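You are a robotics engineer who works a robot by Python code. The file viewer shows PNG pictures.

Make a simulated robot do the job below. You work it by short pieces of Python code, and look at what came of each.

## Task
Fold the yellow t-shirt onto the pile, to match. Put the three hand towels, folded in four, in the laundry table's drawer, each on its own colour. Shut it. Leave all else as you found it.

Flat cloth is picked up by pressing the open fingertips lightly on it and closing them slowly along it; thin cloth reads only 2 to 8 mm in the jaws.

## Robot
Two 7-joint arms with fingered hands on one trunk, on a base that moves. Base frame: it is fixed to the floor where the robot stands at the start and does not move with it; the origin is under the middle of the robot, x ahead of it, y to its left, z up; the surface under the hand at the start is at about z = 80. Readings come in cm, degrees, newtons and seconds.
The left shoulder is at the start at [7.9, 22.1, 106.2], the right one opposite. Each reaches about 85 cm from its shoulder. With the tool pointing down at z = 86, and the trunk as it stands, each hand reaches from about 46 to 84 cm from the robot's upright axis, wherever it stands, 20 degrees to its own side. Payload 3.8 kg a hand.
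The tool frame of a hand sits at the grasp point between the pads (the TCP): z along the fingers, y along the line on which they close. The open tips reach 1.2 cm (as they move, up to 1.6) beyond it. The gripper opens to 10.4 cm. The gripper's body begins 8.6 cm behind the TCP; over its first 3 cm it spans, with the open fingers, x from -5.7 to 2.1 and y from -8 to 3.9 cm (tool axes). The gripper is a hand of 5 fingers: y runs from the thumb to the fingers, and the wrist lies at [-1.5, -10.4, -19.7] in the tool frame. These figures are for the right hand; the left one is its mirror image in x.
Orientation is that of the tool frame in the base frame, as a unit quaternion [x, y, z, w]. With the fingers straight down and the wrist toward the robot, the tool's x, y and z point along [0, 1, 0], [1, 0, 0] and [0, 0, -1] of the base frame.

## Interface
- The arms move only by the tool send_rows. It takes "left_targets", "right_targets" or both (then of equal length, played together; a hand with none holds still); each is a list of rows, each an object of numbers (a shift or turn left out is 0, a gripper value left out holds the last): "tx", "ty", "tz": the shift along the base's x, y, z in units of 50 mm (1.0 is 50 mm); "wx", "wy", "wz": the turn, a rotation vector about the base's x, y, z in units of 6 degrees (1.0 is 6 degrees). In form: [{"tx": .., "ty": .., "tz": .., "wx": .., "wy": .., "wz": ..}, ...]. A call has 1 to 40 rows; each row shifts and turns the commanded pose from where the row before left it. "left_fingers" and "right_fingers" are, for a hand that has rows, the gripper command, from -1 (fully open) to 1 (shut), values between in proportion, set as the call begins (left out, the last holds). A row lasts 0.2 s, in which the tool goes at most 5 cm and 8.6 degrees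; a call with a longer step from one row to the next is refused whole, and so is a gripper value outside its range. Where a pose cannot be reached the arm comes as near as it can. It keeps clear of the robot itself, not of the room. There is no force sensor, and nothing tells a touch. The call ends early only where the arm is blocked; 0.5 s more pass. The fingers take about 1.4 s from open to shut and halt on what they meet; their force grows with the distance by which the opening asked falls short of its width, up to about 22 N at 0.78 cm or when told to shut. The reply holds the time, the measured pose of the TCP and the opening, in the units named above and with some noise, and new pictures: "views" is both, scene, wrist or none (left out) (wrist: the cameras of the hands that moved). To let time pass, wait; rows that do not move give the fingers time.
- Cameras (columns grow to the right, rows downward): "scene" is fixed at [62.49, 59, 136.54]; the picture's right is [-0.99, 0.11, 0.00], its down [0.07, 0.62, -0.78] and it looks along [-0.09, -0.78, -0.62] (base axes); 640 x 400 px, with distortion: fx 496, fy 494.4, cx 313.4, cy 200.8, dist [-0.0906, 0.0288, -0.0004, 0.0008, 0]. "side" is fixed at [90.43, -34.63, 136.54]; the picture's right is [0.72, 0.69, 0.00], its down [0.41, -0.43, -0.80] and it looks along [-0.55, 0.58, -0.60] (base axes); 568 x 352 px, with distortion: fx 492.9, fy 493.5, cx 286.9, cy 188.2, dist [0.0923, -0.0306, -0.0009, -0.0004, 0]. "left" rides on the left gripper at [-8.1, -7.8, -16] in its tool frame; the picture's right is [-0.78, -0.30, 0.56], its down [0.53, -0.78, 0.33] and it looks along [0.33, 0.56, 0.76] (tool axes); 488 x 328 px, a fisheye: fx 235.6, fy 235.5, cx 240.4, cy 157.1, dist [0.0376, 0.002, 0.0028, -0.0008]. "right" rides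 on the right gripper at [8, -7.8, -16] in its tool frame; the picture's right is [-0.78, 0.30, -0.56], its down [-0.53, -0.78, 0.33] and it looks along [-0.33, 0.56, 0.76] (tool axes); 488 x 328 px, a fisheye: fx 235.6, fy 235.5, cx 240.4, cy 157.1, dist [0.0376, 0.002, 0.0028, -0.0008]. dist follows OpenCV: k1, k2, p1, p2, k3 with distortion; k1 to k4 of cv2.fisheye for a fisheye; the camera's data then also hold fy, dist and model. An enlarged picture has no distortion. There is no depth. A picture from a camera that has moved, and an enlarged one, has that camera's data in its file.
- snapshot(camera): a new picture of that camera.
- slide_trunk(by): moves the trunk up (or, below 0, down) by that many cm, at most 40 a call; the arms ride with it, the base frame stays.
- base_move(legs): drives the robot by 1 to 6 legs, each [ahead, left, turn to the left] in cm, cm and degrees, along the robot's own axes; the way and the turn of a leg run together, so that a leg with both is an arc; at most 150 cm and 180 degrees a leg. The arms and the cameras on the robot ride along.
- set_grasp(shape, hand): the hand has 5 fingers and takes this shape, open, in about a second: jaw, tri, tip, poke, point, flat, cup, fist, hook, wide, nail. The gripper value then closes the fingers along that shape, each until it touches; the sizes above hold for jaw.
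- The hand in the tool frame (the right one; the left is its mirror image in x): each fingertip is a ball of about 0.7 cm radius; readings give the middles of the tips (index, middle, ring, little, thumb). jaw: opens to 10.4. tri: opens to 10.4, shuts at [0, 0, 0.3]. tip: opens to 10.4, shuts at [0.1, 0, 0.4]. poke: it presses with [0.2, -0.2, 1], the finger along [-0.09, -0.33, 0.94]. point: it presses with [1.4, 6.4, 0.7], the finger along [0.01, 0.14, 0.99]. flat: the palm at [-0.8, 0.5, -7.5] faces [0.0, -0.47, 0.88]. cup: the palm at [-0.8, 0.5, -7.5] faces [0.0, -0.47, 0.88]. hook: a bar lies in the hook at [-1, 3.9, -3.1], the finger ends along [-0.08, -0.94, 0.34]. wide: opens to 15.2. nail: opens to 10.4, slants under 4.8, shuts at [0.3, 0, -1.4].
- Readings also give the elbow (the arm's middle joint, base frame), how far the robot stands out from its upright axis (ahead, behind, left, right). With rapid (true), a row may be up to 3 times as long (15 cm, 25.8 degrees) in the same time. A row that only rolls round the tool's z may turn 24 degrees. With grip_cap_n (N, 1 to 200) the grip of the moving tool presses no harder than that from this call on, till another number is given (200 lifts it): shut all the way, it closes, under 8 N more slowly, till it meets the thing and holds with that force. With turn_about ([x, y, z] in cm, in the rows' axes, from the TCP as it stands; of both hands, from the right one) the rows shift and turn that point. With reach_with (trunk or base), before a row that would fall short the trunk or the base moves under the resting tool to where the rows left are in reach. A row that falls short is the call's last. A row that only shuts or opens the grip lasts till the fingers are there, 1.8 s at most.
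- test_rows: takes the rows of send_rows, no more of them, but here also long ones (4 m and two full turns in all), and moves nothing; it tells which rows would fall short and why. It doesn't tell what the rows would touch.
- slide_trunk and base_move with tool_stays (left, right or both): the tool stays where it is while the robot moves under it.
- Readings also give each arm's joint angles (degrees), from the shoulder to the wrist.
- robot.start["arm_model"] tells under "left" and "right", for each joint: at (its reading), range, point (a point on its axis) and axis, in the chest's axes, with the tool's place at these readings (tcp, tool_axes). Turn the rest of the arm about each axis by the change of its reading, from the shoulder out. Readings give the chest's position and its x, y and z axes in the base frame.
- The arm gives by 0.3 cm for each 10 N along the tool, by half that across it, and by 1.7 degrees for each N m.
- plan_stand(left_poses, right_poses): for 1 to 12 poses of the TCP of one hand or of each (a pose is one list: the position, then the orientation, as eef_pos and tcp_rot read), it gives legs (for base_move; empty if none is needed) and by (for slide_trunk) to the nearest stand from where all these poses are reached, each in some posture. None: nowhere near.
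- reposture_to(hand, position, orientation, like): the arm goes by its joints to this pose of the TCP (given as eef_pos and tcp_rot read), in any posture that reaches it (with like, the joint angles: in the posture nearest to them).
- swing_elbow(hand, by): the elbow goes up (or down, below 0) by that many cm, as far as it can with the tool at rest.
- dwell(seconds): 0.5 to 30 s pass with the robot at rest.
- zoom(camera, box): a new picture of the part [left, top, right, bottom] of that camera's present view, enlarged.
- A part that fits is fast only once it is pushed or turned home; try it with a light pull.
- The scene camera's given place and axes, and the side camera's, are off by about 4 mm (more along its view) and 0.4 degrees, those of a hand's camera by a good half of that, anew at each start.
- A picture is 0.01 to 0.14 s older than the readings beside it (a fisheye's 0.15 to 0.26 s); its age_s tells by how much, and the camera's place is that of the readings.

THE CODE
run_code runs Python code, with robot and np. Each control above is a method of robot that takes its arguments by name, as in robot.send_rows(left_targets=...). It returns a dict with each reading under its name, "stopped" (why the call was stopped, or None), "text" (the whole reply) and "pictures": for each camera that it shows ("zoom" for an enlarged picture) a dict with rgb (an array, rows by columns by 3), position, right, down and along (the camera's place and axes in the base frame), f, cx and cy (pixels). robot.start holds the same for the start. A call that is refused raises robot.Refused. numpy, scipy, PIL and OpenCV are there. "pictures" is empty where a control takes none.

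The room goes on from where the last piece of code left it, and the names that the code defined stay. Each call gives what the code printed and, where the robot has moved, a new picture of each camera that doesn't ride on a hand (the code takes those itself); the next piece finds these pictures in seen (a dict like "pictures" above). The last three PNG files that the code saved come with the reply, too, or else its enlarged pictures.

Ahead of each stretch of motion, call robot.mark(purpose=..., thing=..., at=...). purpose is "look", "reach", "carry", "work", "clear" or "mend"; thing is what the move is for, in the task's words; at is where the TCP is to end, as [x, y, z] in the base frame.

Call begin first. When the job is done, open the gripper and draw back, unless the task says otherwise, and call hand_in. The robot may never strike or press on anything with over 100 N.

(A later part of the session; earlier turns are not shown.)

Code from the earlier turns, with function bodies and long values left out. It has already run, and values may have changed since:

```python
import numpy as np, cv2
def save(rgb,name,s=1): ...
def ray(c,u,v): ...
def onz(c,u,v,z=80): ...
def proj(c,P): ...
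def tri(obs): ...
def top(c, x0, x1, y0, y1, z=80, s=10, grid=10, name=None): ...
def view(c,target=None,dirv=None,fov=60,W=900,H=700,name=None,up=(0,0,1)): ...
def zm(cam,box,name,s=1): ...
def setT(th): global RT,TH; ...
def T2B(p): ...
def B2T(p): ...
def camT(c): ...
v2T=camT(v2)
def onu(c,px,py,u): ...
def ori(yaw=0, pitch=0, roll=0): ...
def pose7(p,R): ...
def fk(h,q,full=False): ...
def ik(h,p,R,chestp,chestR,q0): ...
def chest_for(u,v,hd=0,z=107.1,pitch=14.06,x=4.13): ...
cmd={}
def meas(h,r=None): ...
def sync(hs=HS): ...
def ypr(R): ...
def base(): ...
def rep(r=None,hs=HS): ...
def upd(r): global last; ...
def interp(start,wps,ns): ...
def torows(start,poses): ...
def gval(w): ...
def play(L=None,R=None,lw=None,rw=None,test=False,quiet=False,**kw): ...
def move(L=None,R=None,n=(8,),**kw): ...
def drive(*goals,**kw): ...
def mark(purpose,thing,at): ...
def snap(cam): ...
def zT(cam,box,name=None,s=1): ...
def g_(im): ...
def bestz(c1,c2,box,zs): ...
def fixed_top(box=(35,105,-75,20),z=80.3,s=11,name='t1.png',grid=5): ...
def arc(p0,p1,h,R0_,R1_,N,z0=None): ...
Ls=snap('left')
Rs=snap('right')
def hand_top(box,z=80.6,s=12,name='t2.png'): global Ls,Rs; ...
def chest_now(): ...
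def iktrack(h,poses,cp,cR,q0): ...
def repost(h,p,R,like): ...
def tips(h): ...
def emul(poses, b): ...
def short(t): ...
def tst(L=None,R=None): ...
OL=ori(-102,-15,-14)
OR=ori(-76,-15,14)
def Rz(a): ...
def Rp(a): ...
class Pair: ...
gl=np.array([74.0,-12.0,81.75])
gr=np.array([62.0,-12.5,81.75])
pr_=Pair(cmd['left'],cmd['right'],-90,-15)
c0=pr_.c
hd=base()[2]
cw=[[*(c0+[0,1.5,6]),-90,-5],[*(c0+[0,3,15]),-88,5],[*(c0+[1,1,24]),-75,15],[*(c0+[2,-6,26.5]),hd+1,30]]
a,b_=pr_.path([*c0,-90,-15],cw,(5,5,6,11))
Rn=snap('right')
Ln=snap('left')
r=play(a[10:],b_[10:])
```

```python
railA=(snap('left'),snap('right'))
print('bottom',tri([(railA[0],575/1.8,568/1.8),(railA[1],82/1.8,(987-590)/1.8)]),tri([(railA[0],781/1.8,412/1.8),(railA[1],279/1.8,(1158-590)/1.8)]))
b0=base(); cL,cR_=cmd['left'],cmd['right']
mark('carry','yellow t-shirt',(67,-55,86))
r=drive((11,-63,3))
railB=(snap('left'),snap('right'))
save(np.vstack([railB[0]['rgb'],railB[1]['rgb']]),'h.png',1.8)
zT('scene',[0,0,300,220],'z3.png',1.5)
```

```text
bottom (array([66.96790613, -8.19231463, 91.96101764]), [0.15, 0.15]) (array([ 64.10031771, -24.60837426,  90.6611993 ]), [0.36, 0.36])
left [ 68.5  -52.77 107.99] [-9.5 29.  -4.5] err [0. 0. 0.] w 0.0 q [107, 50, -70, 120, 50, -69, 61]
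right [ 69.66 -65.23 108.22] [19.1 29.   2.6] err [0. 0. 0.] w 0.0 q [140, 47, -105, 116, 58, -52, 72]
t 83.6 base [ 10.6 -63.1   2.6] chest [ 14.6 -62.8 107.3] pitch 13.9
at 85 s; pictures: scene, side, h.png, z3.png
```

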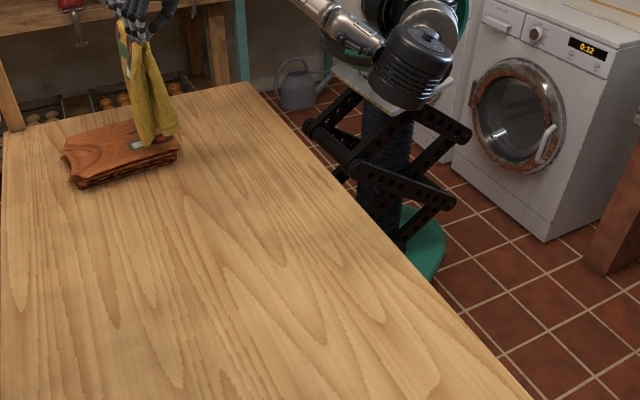

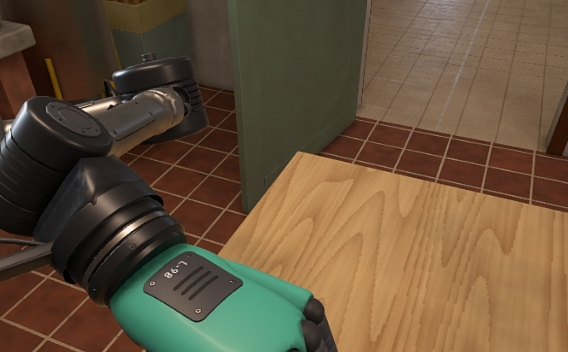

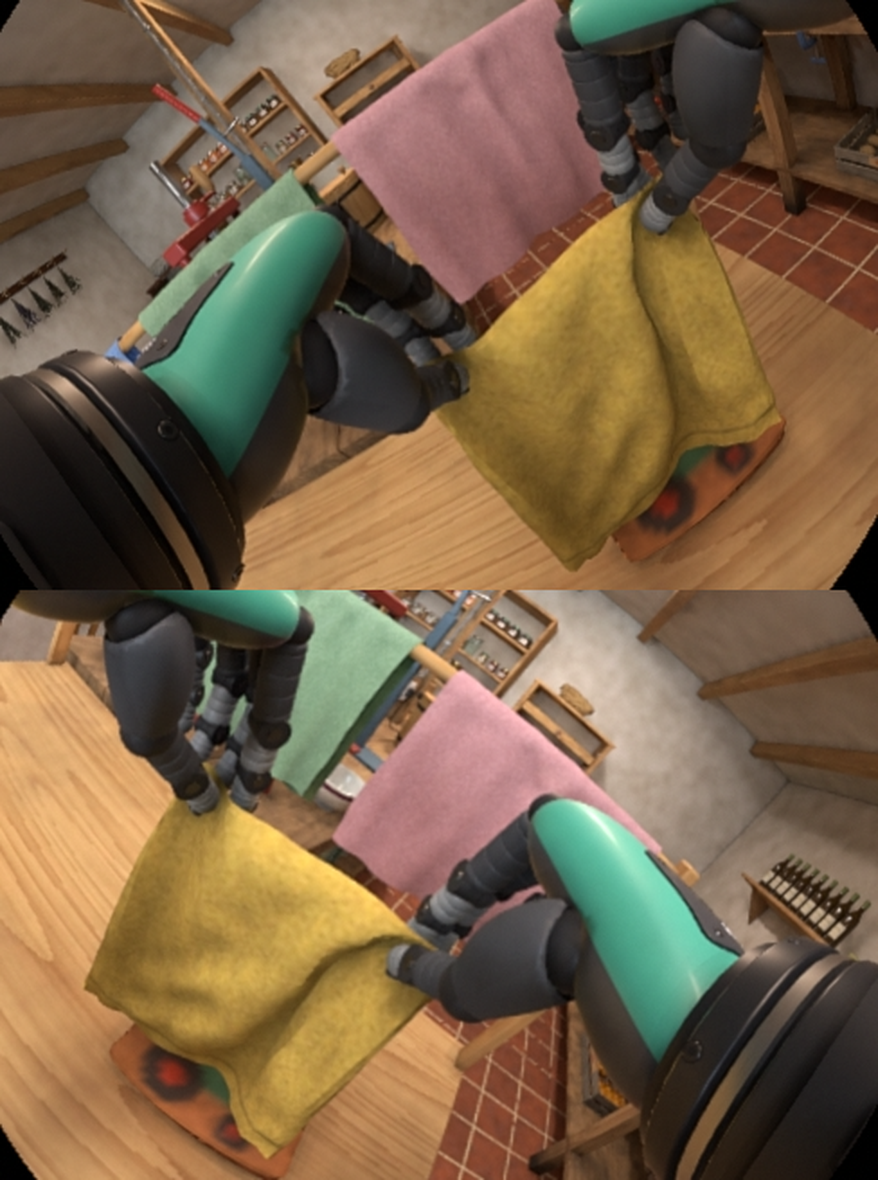

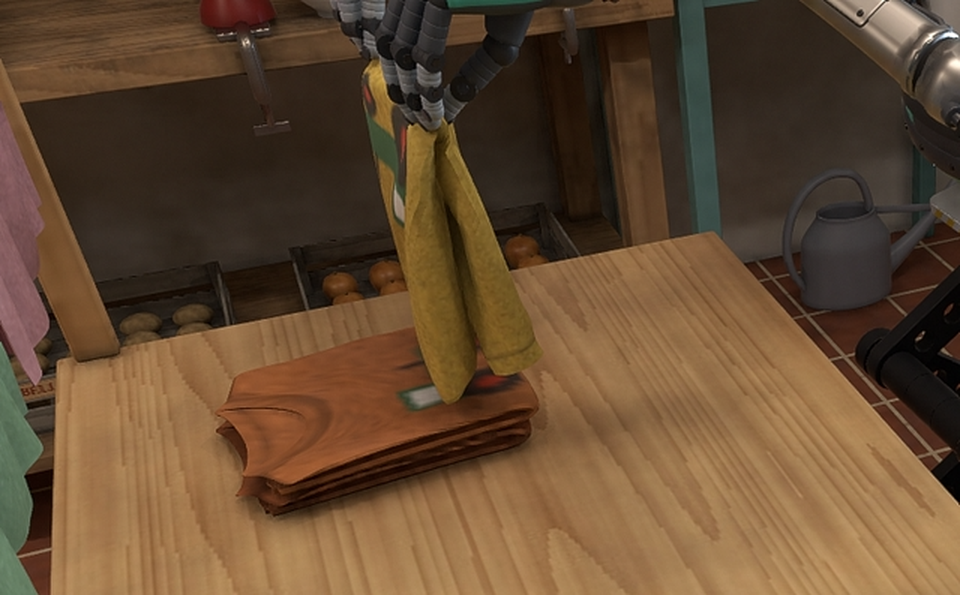

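```python
Lb,Rb=railB
print(tri([(Lb,632/1.8,560/1.8),(Rb,111/1.8,462/1.8)]),tri([(Lb,786/1.8,425/1.8),(Rb,288/1.8,588/1.8)]))
save(np.hstack([top(Lb,55,80,-75,-45,z=83,s=20,grid=5),top(Rb,55,80,-75,-45,z=83,s=20,grid=5)]),'t2.png')
phi0=hd+1+(base()[2]-b0[2])
pr2=Pair(cmd['left'],cmd['right'],phi0,30); c1=pr2.c; print(c1,phi0)
def pl_(u,z,p): return [u,-61.1+(u-67.3)*np.tan(np.radians(6.4)),z,6.4,p]
wp=[pl_(86,106.5,40),pl_(91.3,103,42),pl_(90.6,99.7,42),pl_(85,98.6,42),pl_(76.5,94.2,43),pl_(70.5,88.8,45),pl_(67.3,86.0,45)]
a,b_=pr2.path([*c1,phi0,30],wp,(7,4,3,4,6,5,4))
tst(a,b_)
```

```text
(array([ 65.31449965, -53.53803225,  84.00828974]), [0.15, 0.15]) (array([ 68.88181225, -71.26115648,  79.62393497]), [0.5, 0.5])
[ 69.08177271 -59.00052483 108.105     ] 3.6000000000000014
every row is in reach
at 85 s; pictures: scene, side, t2.png
```

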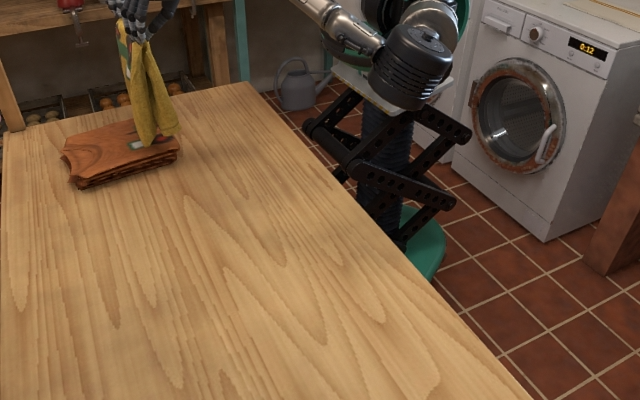

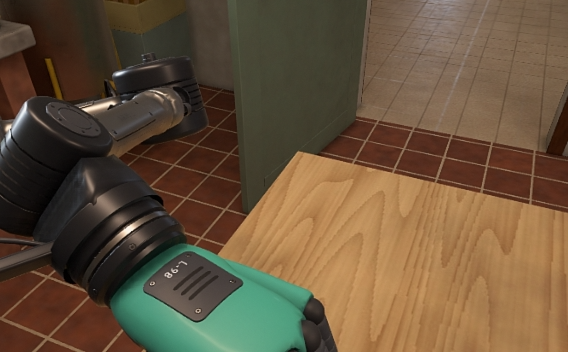

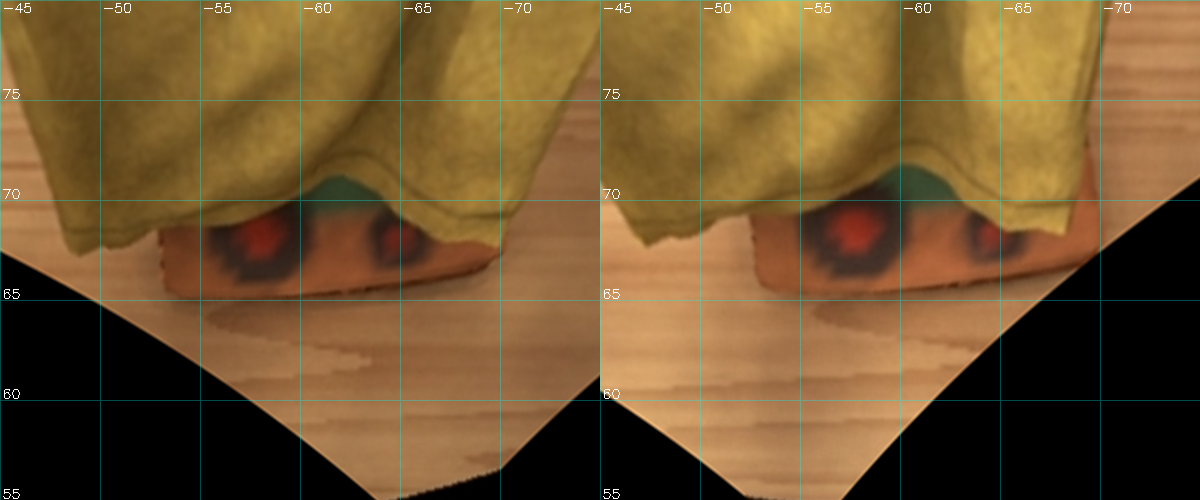

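```python
def pl_(u,z,p): return [u,-61.4+(u-67.1)*np.tan(np.radians(6.4)),z,6.4,p]
wp=[pl_(86,106.5,40),pl_(91.3,103,42),pl_(90.6,99.7,42),pl_(85,98.6,42),pl_(76.5,94.2,43),pl_(70.3,88.8,45),pl_(67.1,86.0,45)]
a,b_=pr2.path([*c1,phi0,30],wp,(7,4,3,4,6,5,4))
mark('carry','yellow t-shirt',a[-1][0])
r=play(a[:16],b_[:16])
zT('scene',[0,40,220,210],'z3.png',1.5)
save(np.vstack([snap('left')['rgb'],snap('right')['rgb']]),'h.png',1.8)
```

```text
left [ 87.52 -52.85  98.81] [-8.7 40.5 -0.9] err [ 0.07 -0.03 -0.16] w 0.0 q [94, 32, -75, 83, 19, -43, 63]
right [ 89.13 -65.23  99.32] [24.5 40.3 -1.6] err [-0.04 -0.01  0.05] w 0.0 q [112, 32, -100, 77, 29, -25, 72]
t 88.8 base [ 10.6 -63.1   2.6] chest [ 14.6 -62.8 107.5] pitch 13.9
at 90 s; pictures: scene, side, z3.png, h.png
```

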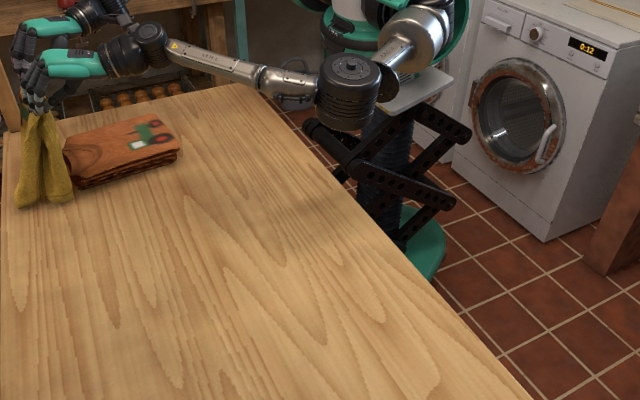

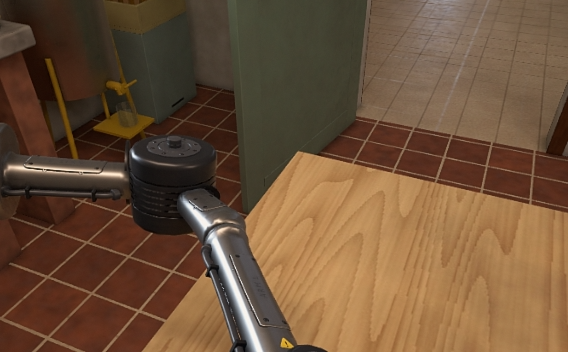

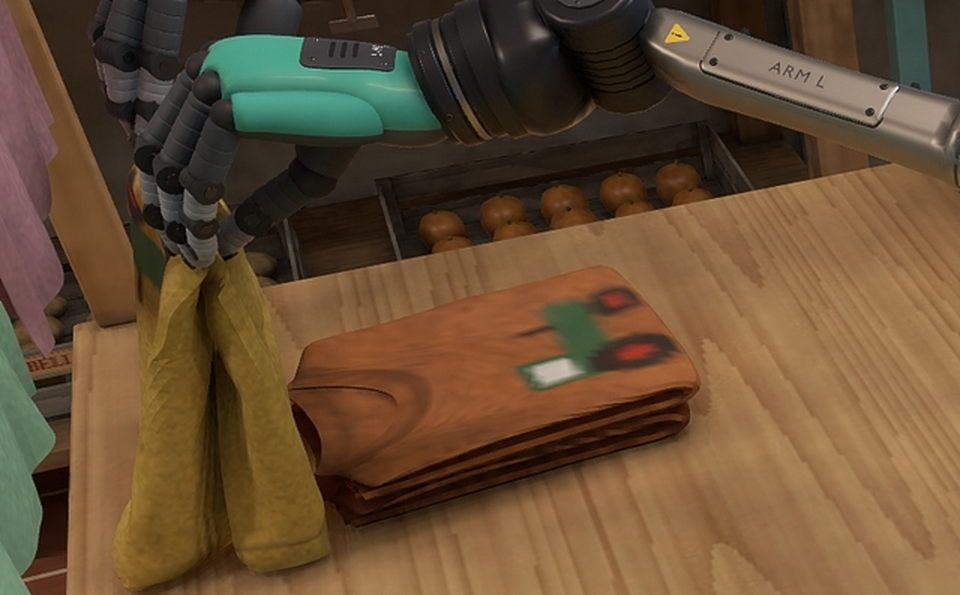

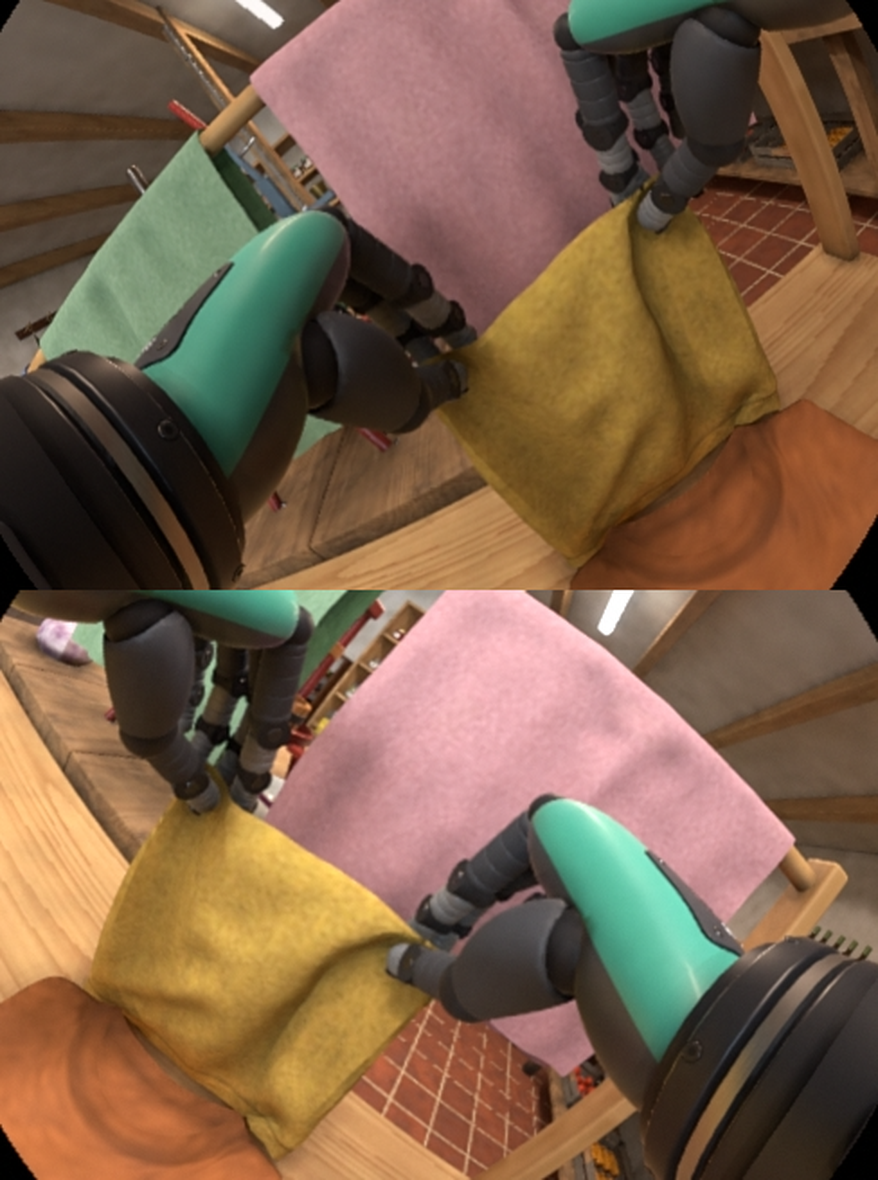

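```python
r=play(a[16:],b_[16:])
zT('scene',[30,80,230,220],'z3.png',1.5)
hand_top((55,95,-80,-42),z=85.3,s=16)
save(np.vstack([Ls['rgb'],Rs['rgb']]),'h.png',1.8)
```

```text
left [ 66.2  -55.19  85.89] [-9.2 43.8  0.3] err [-0.06  0.01  0.05] w 0.0 q [70, 49, -82, 128, -19, -66, 86]
right [ 67.93 -67.48  86.19] [24.9 43.3 -2.6] err [-0.02  0.12  0.03] w 0.0 q [88, 58, -98, 127, -17, -51, 95]
t 93.4 base [ 10.6 -63.1   2.6] chest [ 14.6 -62.8 107.3] pitch 13.9
at 94 s; pictures: scene, side, z3.png, t2.png, h.png
```

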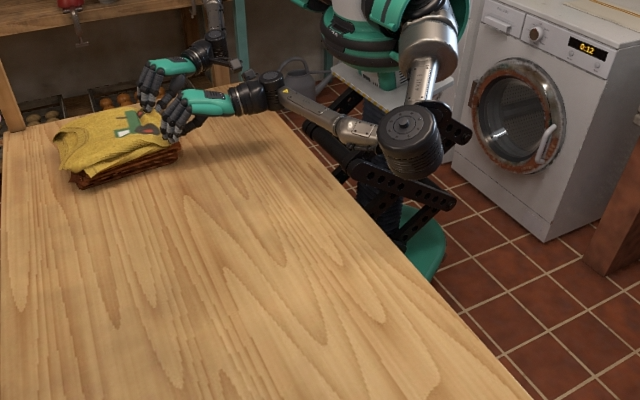

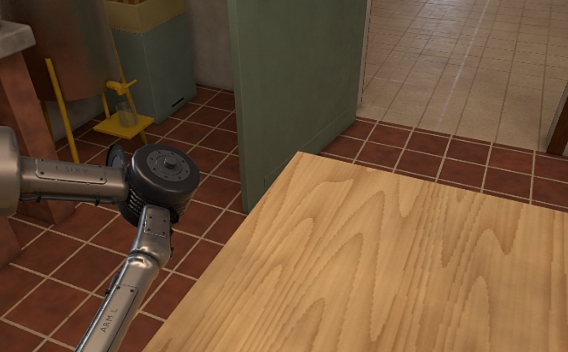

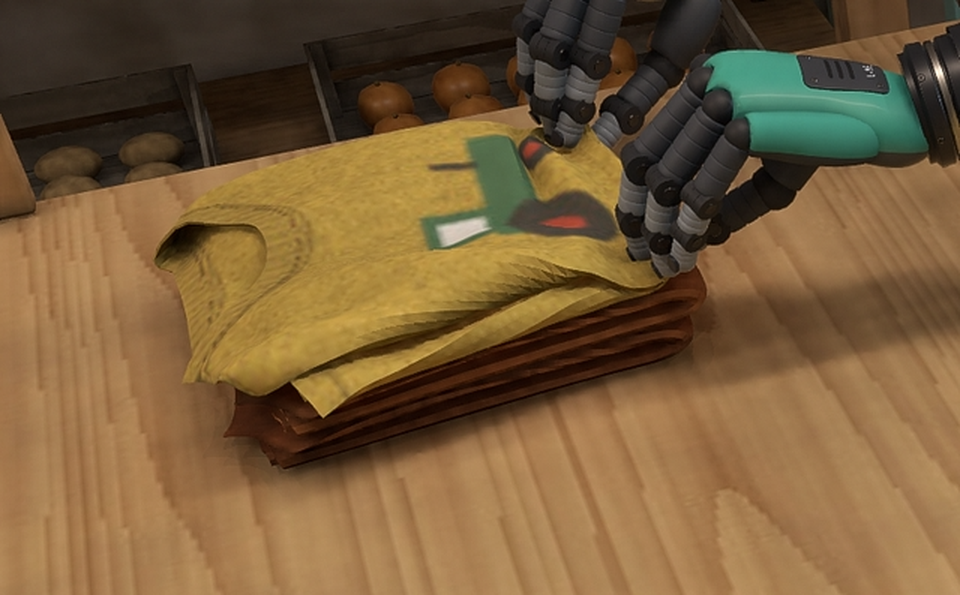

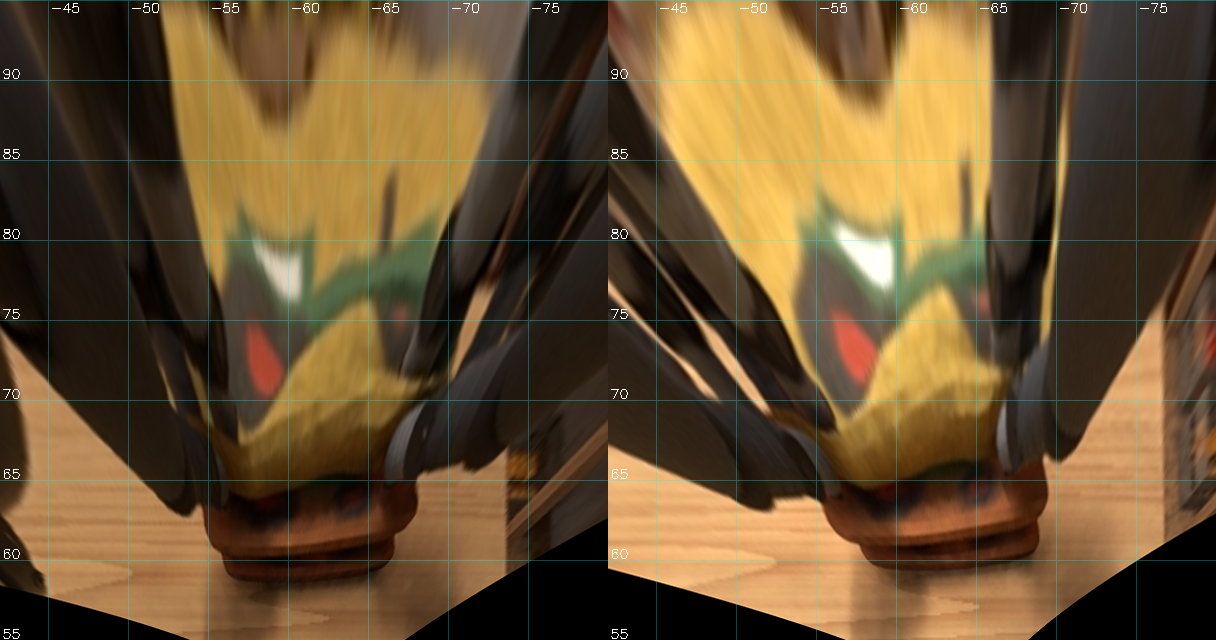

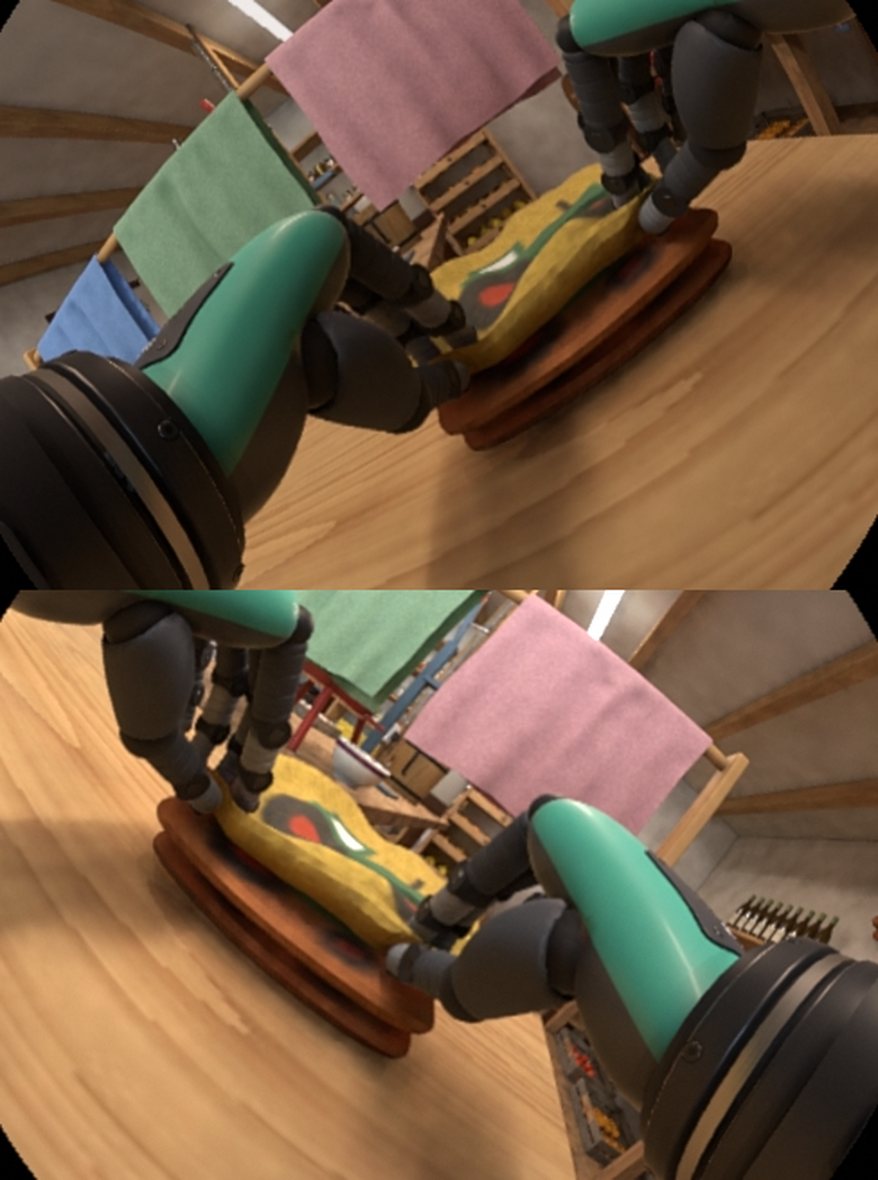

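```python
st=pl_(67.1,86.0,45)
a,b_=pr2.path(st,[pl_(66.0,85.7,45)],(3,))
r=play(a,b_)
mark('clear','yellow t-shirt',(57,-52,93))
cl,cr=cmd['left'],cmd['right']
d=np.array([np.cos(np.radians(6.4)),np.sin(np.radians(6.4)),0]); s_=np.array([-d[1],d[0],0]); up=np.array([0,0,1.])
Lw=[(cl[0]-0.8*d+0.3*up,cl[1]),(cl[0]-4.5*d+0.8*up,cl[1]),(cl[0]-4*d+4*s_+12*up,ori(-8,25))]
Rw=[(cr[0]-0.8*d+0.3*up,cr[1]),(cr[0]-4.5*d+0.8*up,cr[1]),(cr[0]-4*d-6*s_+12*up,ori(8,25))]
PL=interp(cl,Lw,(3,3,6)); PR=interp(cr,Rw,(3,3,6))
if tst(PL,PR):
    r=play(PL,PR,lw=3.6,rw=3.6)
    zs=zT('scene',[30,80,230,220],'z3.png',1.5)
    hand_top((55,95,-80,-42),z=85.5,s=16)
    save(np.vstack([Ls['rgb'],Rs['rgb']]),'h.png',1.8)
```

```text
left [ 65.15 -55.44  85.72] [-9.4 44.   0.3] err [-0.   -0.11  0.18] w 0.0 q [70, 50, -83, 130, -20, -67, 87]
right [ 66.75 -67.63  86.08] [25.  43.6 -2.7] err [-0.1   0.09  0.22] w 0.0 q [87, 59, -98, 129, -18, -52, 95]
t 94.8 base [ 10.6 -63.1   2.6] chest [ 14.5 -62.7 107.4] pitch 13.9
every row is in reach
left [ 60.67 -51.83  97.29] [-8.3 25.1  0.1] err [-0.06 -0.03 -0.25] w 3.8 q [88, 55, -65, 140, 35, -82, 68]
right [ 63.57 -73.99  97.88] [ 8.  24.8 -0. ] err [0.03 0.14 0.02] w 3.75 q [110, 65, -85, 138, 40, -74, 75]
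t 98.1 base [ 10.6 -63.1   2.6] chest [ 14.6 -62.7 107.3] pitch 13.9
at 98 s; pictures: scene, side, z3.png, t2.png, h.png
```

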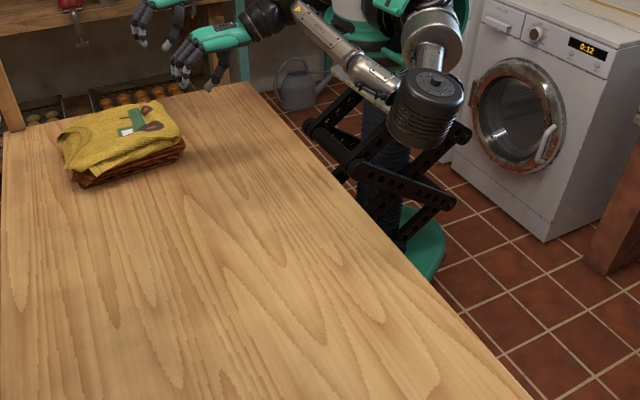

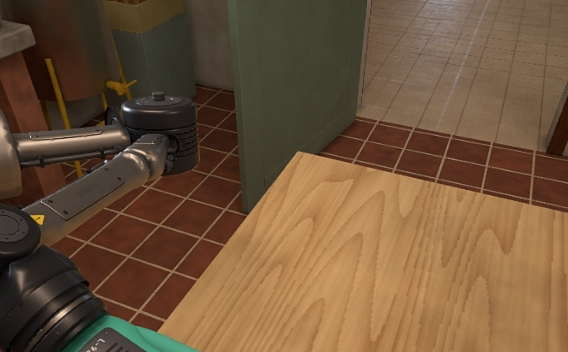

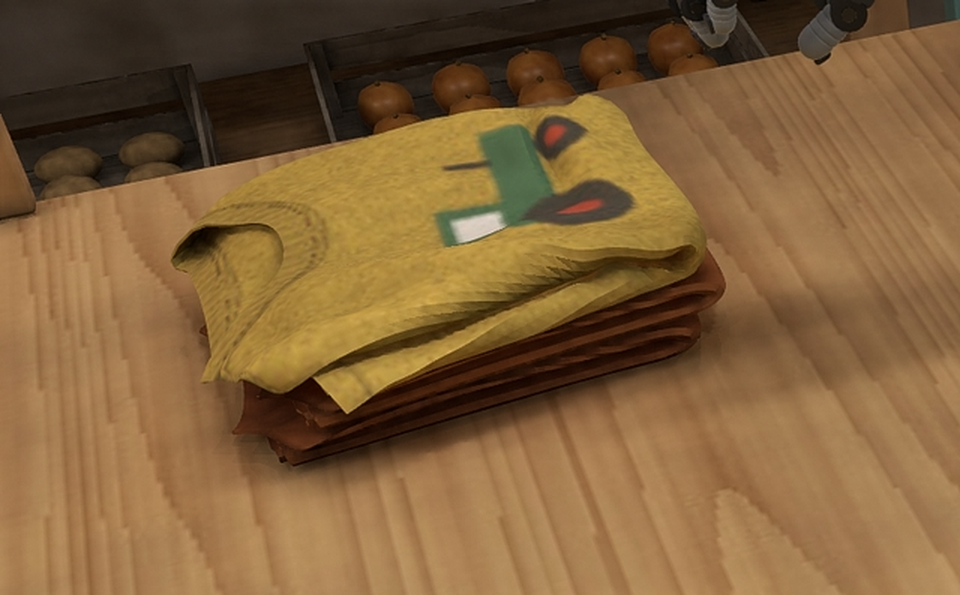

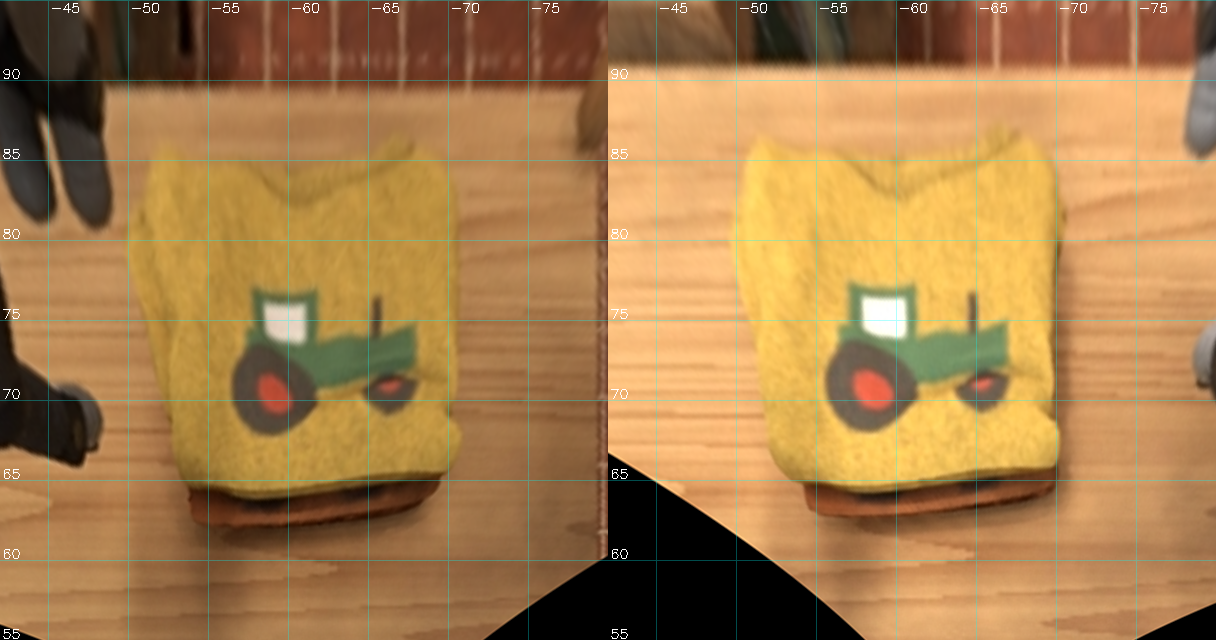

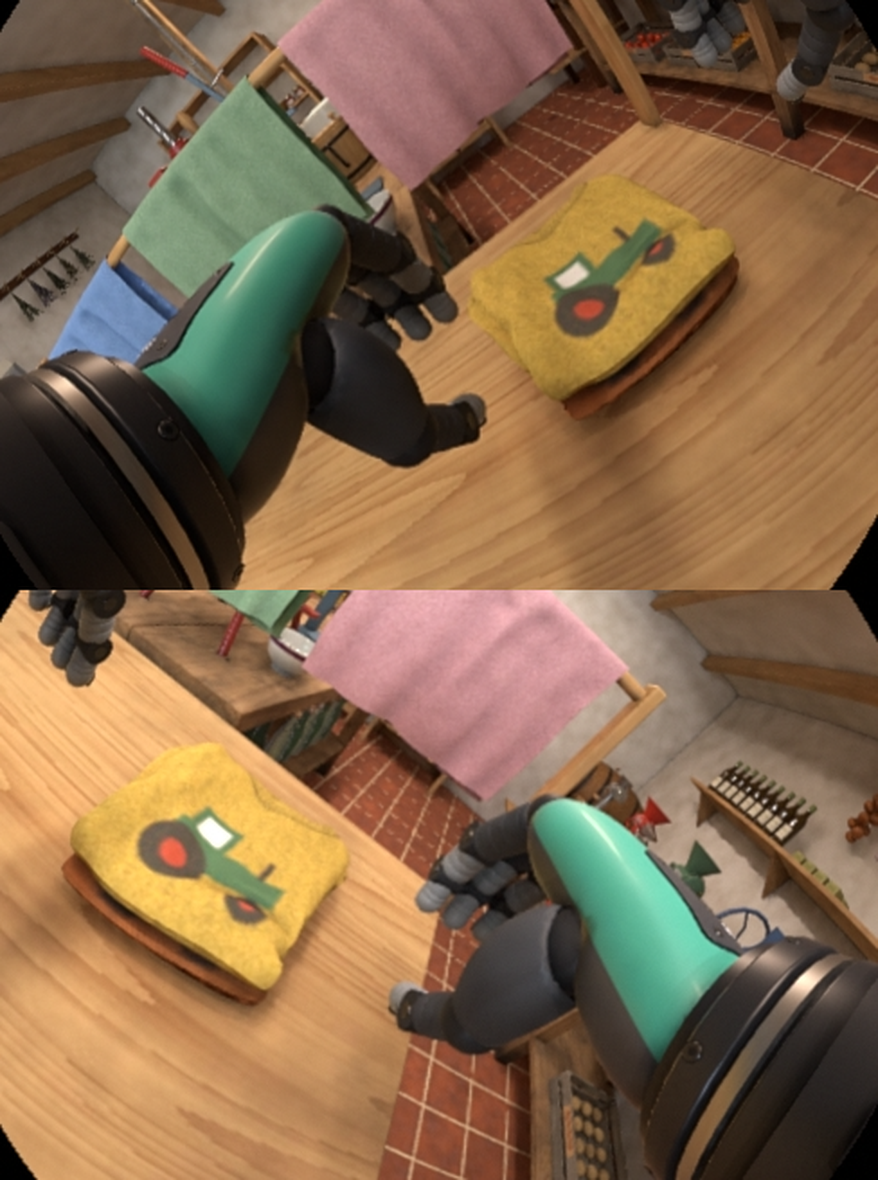

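```python
def dense(c1,c2,box,zs,s=8,win=17):
    best=None
    for z in zs:
        A=top(c1,*box,z=z,s=s,grid=0).astype(np.float32); B=top(c2,*box,z=z,s=s,grid=0).astype(np.float32)
        a=A.mean(2); b=B.mean(2); f=lambda x: cv2.blur(x,(win,win))
        a=a-cv2.GaussianBlur(a,(0,0),6); b=b-cv2.GaussianBlur(b,(0,0),6)
        n=f(a*b)/np.sqrt(f(a*a)*f(b*b)+1e-6)
        if best is None: best=n; zz=np.full(n.shape,z)
        else: m=n>best; best=np.where(m,n,best); zz=np.where(m,z,zz)
    return zz,best
zl=zT('left',[245,80,425,245],'z1.png',1.5); zr=zT('right',[20,70,210,245],'z2.png',1.5)
zz,bb=dense(zl,zr,(64,88,-72,-48),np.arange(83,90,.2))
print(np.where(bb>.6,zz,0)[8::16,8::16].round(1))
def c18(c,x,y): return (c,x/1.8,(y-590 if y>=590 else y)/1.8)
print('win',tri([c18(Ls,571,275),c18(Rs,213,832),(zs,478/1.5,227/1.5)]))
print('wheel',tri([c18(Ls,590,309),c18(Rs,172,854),(zs,582/1.5,207/1.5)]))
print('pink TL',tri([c18(Ls,280,45),c18(Lb,333,138),c18(Rb,459,671)]))
print('pink TR',tri([c18(Rs,628,667),c18(Rb,662,852)]))
print('pink BL',tri([c18(Ls,410,188),c18(Rs,305,668),c18(Rb,333,837)]))
print('pink BR',tri([c18(Ls,572,47),c18(Rs,482,800)]))
print('green TR',tri([c18(Ls,247,79),c18(Lb,291,170),c18(Rb,418,640)]))
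print('green TL',tri([c18(Ls,124,228),c18(railA[0],354,120),c18(railA[1],483,686)]))
print('blue TR',tri([c18(Ls,105,259),c18(railA[0],304,160),c18(railA[1],432,650)]))
```

```text
[[ 0.   0.   0.   0.  88.   0.  88.   0.  87.8  0.   0.   0. ]
 [ 0.   0.   0.   0.   0.   0.   0.   0.   0.   0.   0.   0. ]
 [ 0.   0.   0.   0.   0.   0.   0.   0.   0.   0.   0.   0. ]
 [ 0.   0.   0.   0.   0.   0.   0.   0.   0.   0.   0.   0. ]
 [ 0.   0.   0.   0.   0.  84.2  0.   0.   0.   0.  86.4  0. ]
 [ 0.   0.   0.   0.   0.   0.   0.   0.   0.   0.   0.   0. ]
 [ 0.   0.   0.   0.  86.4 83.4  0.  83.4 86.8  0.  86.6  0. ]
 [ 0.   0.   0.   0.  87.  85.  85.   0.  87.   0.  86.8  0. ]
 [ 0.   0.   0.   0.  87.8 85.6 85.8  0.   0.  87.4  0.   0. ]
 [87.8  0.   0.  86.6 87.2 86.2  0.  85.4 86.2 83.  83.   0. ]
 [ 0.  87.8  0.  84.  83.6 84.  84.4 84.8 85.2 85.4 85.4  0. ]
 [ 0.   0.  84.2 83.4 85.6 85.6 85.8 86.2 86.6 86.8  0.   0. ]]
win (array([ 74.22815007, -59.70422384,  86.22626309]), [0.18, 0.15, 0.07])
wheel (array([ 69.37906056, -59.14578125,  86.41148889]), [0.16, 0.16, 0.01])
pink TL (array([ 96.58054615, -52.14989433, 117.57653602]), [0.34, 0.2, 0.53])
pink TR (array([ 95.44610414, -78.99303317, 118.01849659]), [0.11, 0.11])
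pink BL (array([ 96.56967779, -51.78133009,  94.31115115]), [0.19, 0.16, 0.3])
pink BR (array([ 92.81794851, -77.25312494,  96.4471792 ]), [0.16, 0.16])
green TR (array([ 96.68851393, -46.67016001, 117.6540463 ]), [0.42, 0.14, 0.55])
green TL (array([ 97.25748609, -20.08689238, 117.9411474 ]), [0.16, 0.33, 0.47])
blue TR (array([ 97.04934969, -13.82880041, 117.82230546]), [0.24, 0.14, 0.35])
at 98 s; pictures: z1.png, z2.png
```

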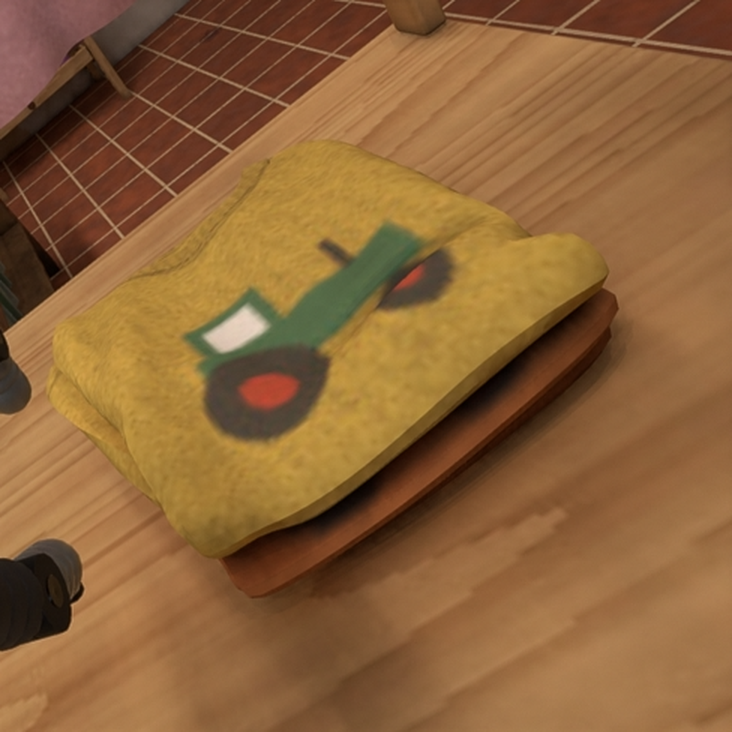

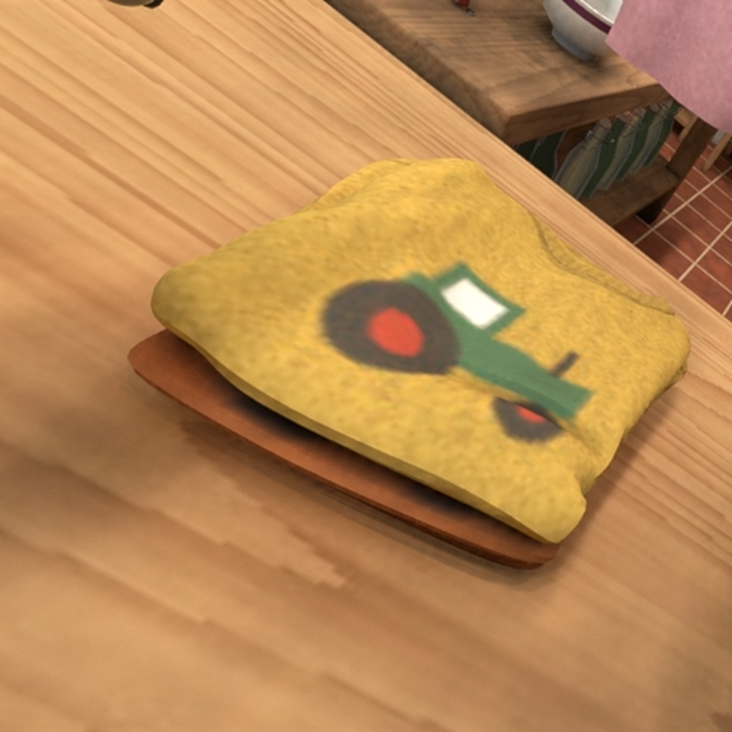

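```python
r=robot.plan_stand(left_poses=[pose7((97.3,-54.8,118),ori(0,20))],right_poses=[pose7((97.3,-75,118),ori(0,20))]); print(r['text'])
def trunk(by,**kw):
    r=upd(robot.slide_trunk(by=float(by),**kw)); sync(); rep(r); print(r['trunk travel left (down, up)'],r['stands out']); return r
mark('reach','pink hand towel',(97.3,-54.8,118))
r=trunk(16)
railC=(snap('left'),snap('right'))
save(np.vstack([railC[0]['rgb'],railC[1]['rgb']]),'h.png',1.8)
```

```text
legs: [[52.5, -52.5, 0.0], [0.0, 0.0, 30.0]]
by: 10.0
left [ 60.97 -51.8  113.2 ] [-8.1 25.   0.1] err [0. 0. 0.] w 3.8 q [54, 41, -43, 129, 25, -83, 49]
right [ 63.55 -74.17 113.73] [ 8.1 25.  -0.2] err [0. 0. 0.] w 3.75 q [63, 52, -51, 128, 30, -78, 57]
t 100.8 base [ 10.6 -63.1   2.6] chest [  9.3 -63.1 123.9] pitch 3.3
[-31.1, 14.5] [56.9, 38.5, 46.8, 51.2]
at 101 s; pictures: scene, side, h.png
```

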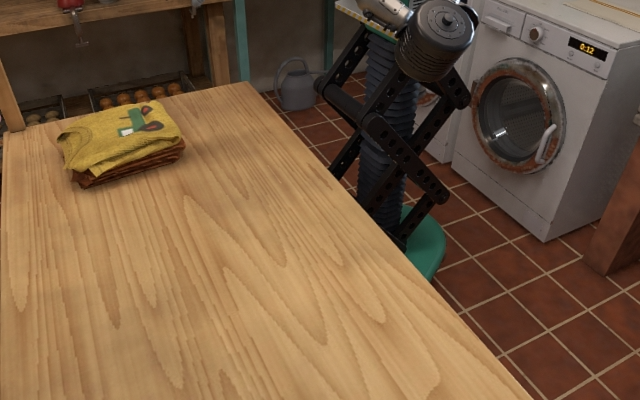

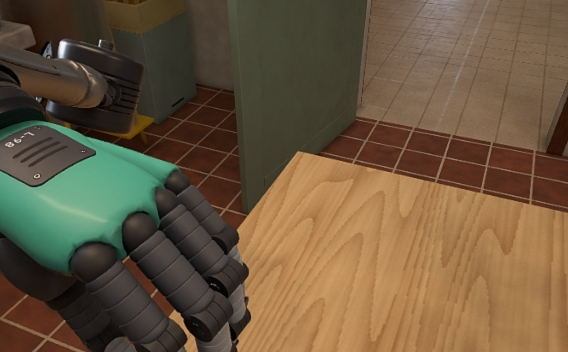

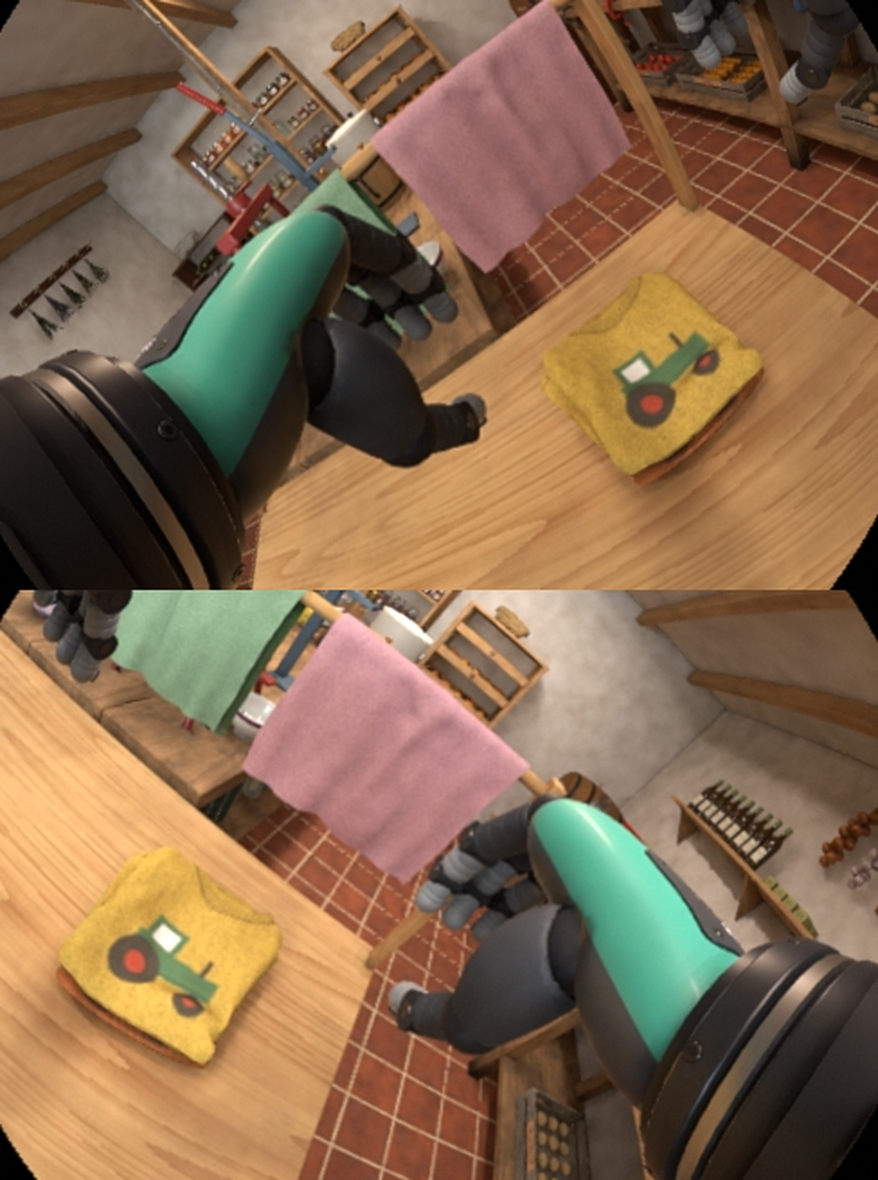

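```python
zg=zT('right',[95,0,215,110],'z1.png',1.6); zp=zT('right',[200,70,330,180],'z2.png',1.6)
zq=zT('left',[165,50,285,160],'z3.png',1.6)
```

```text
at 101 s; pictures: z1.png, z2.png, z3.png
```

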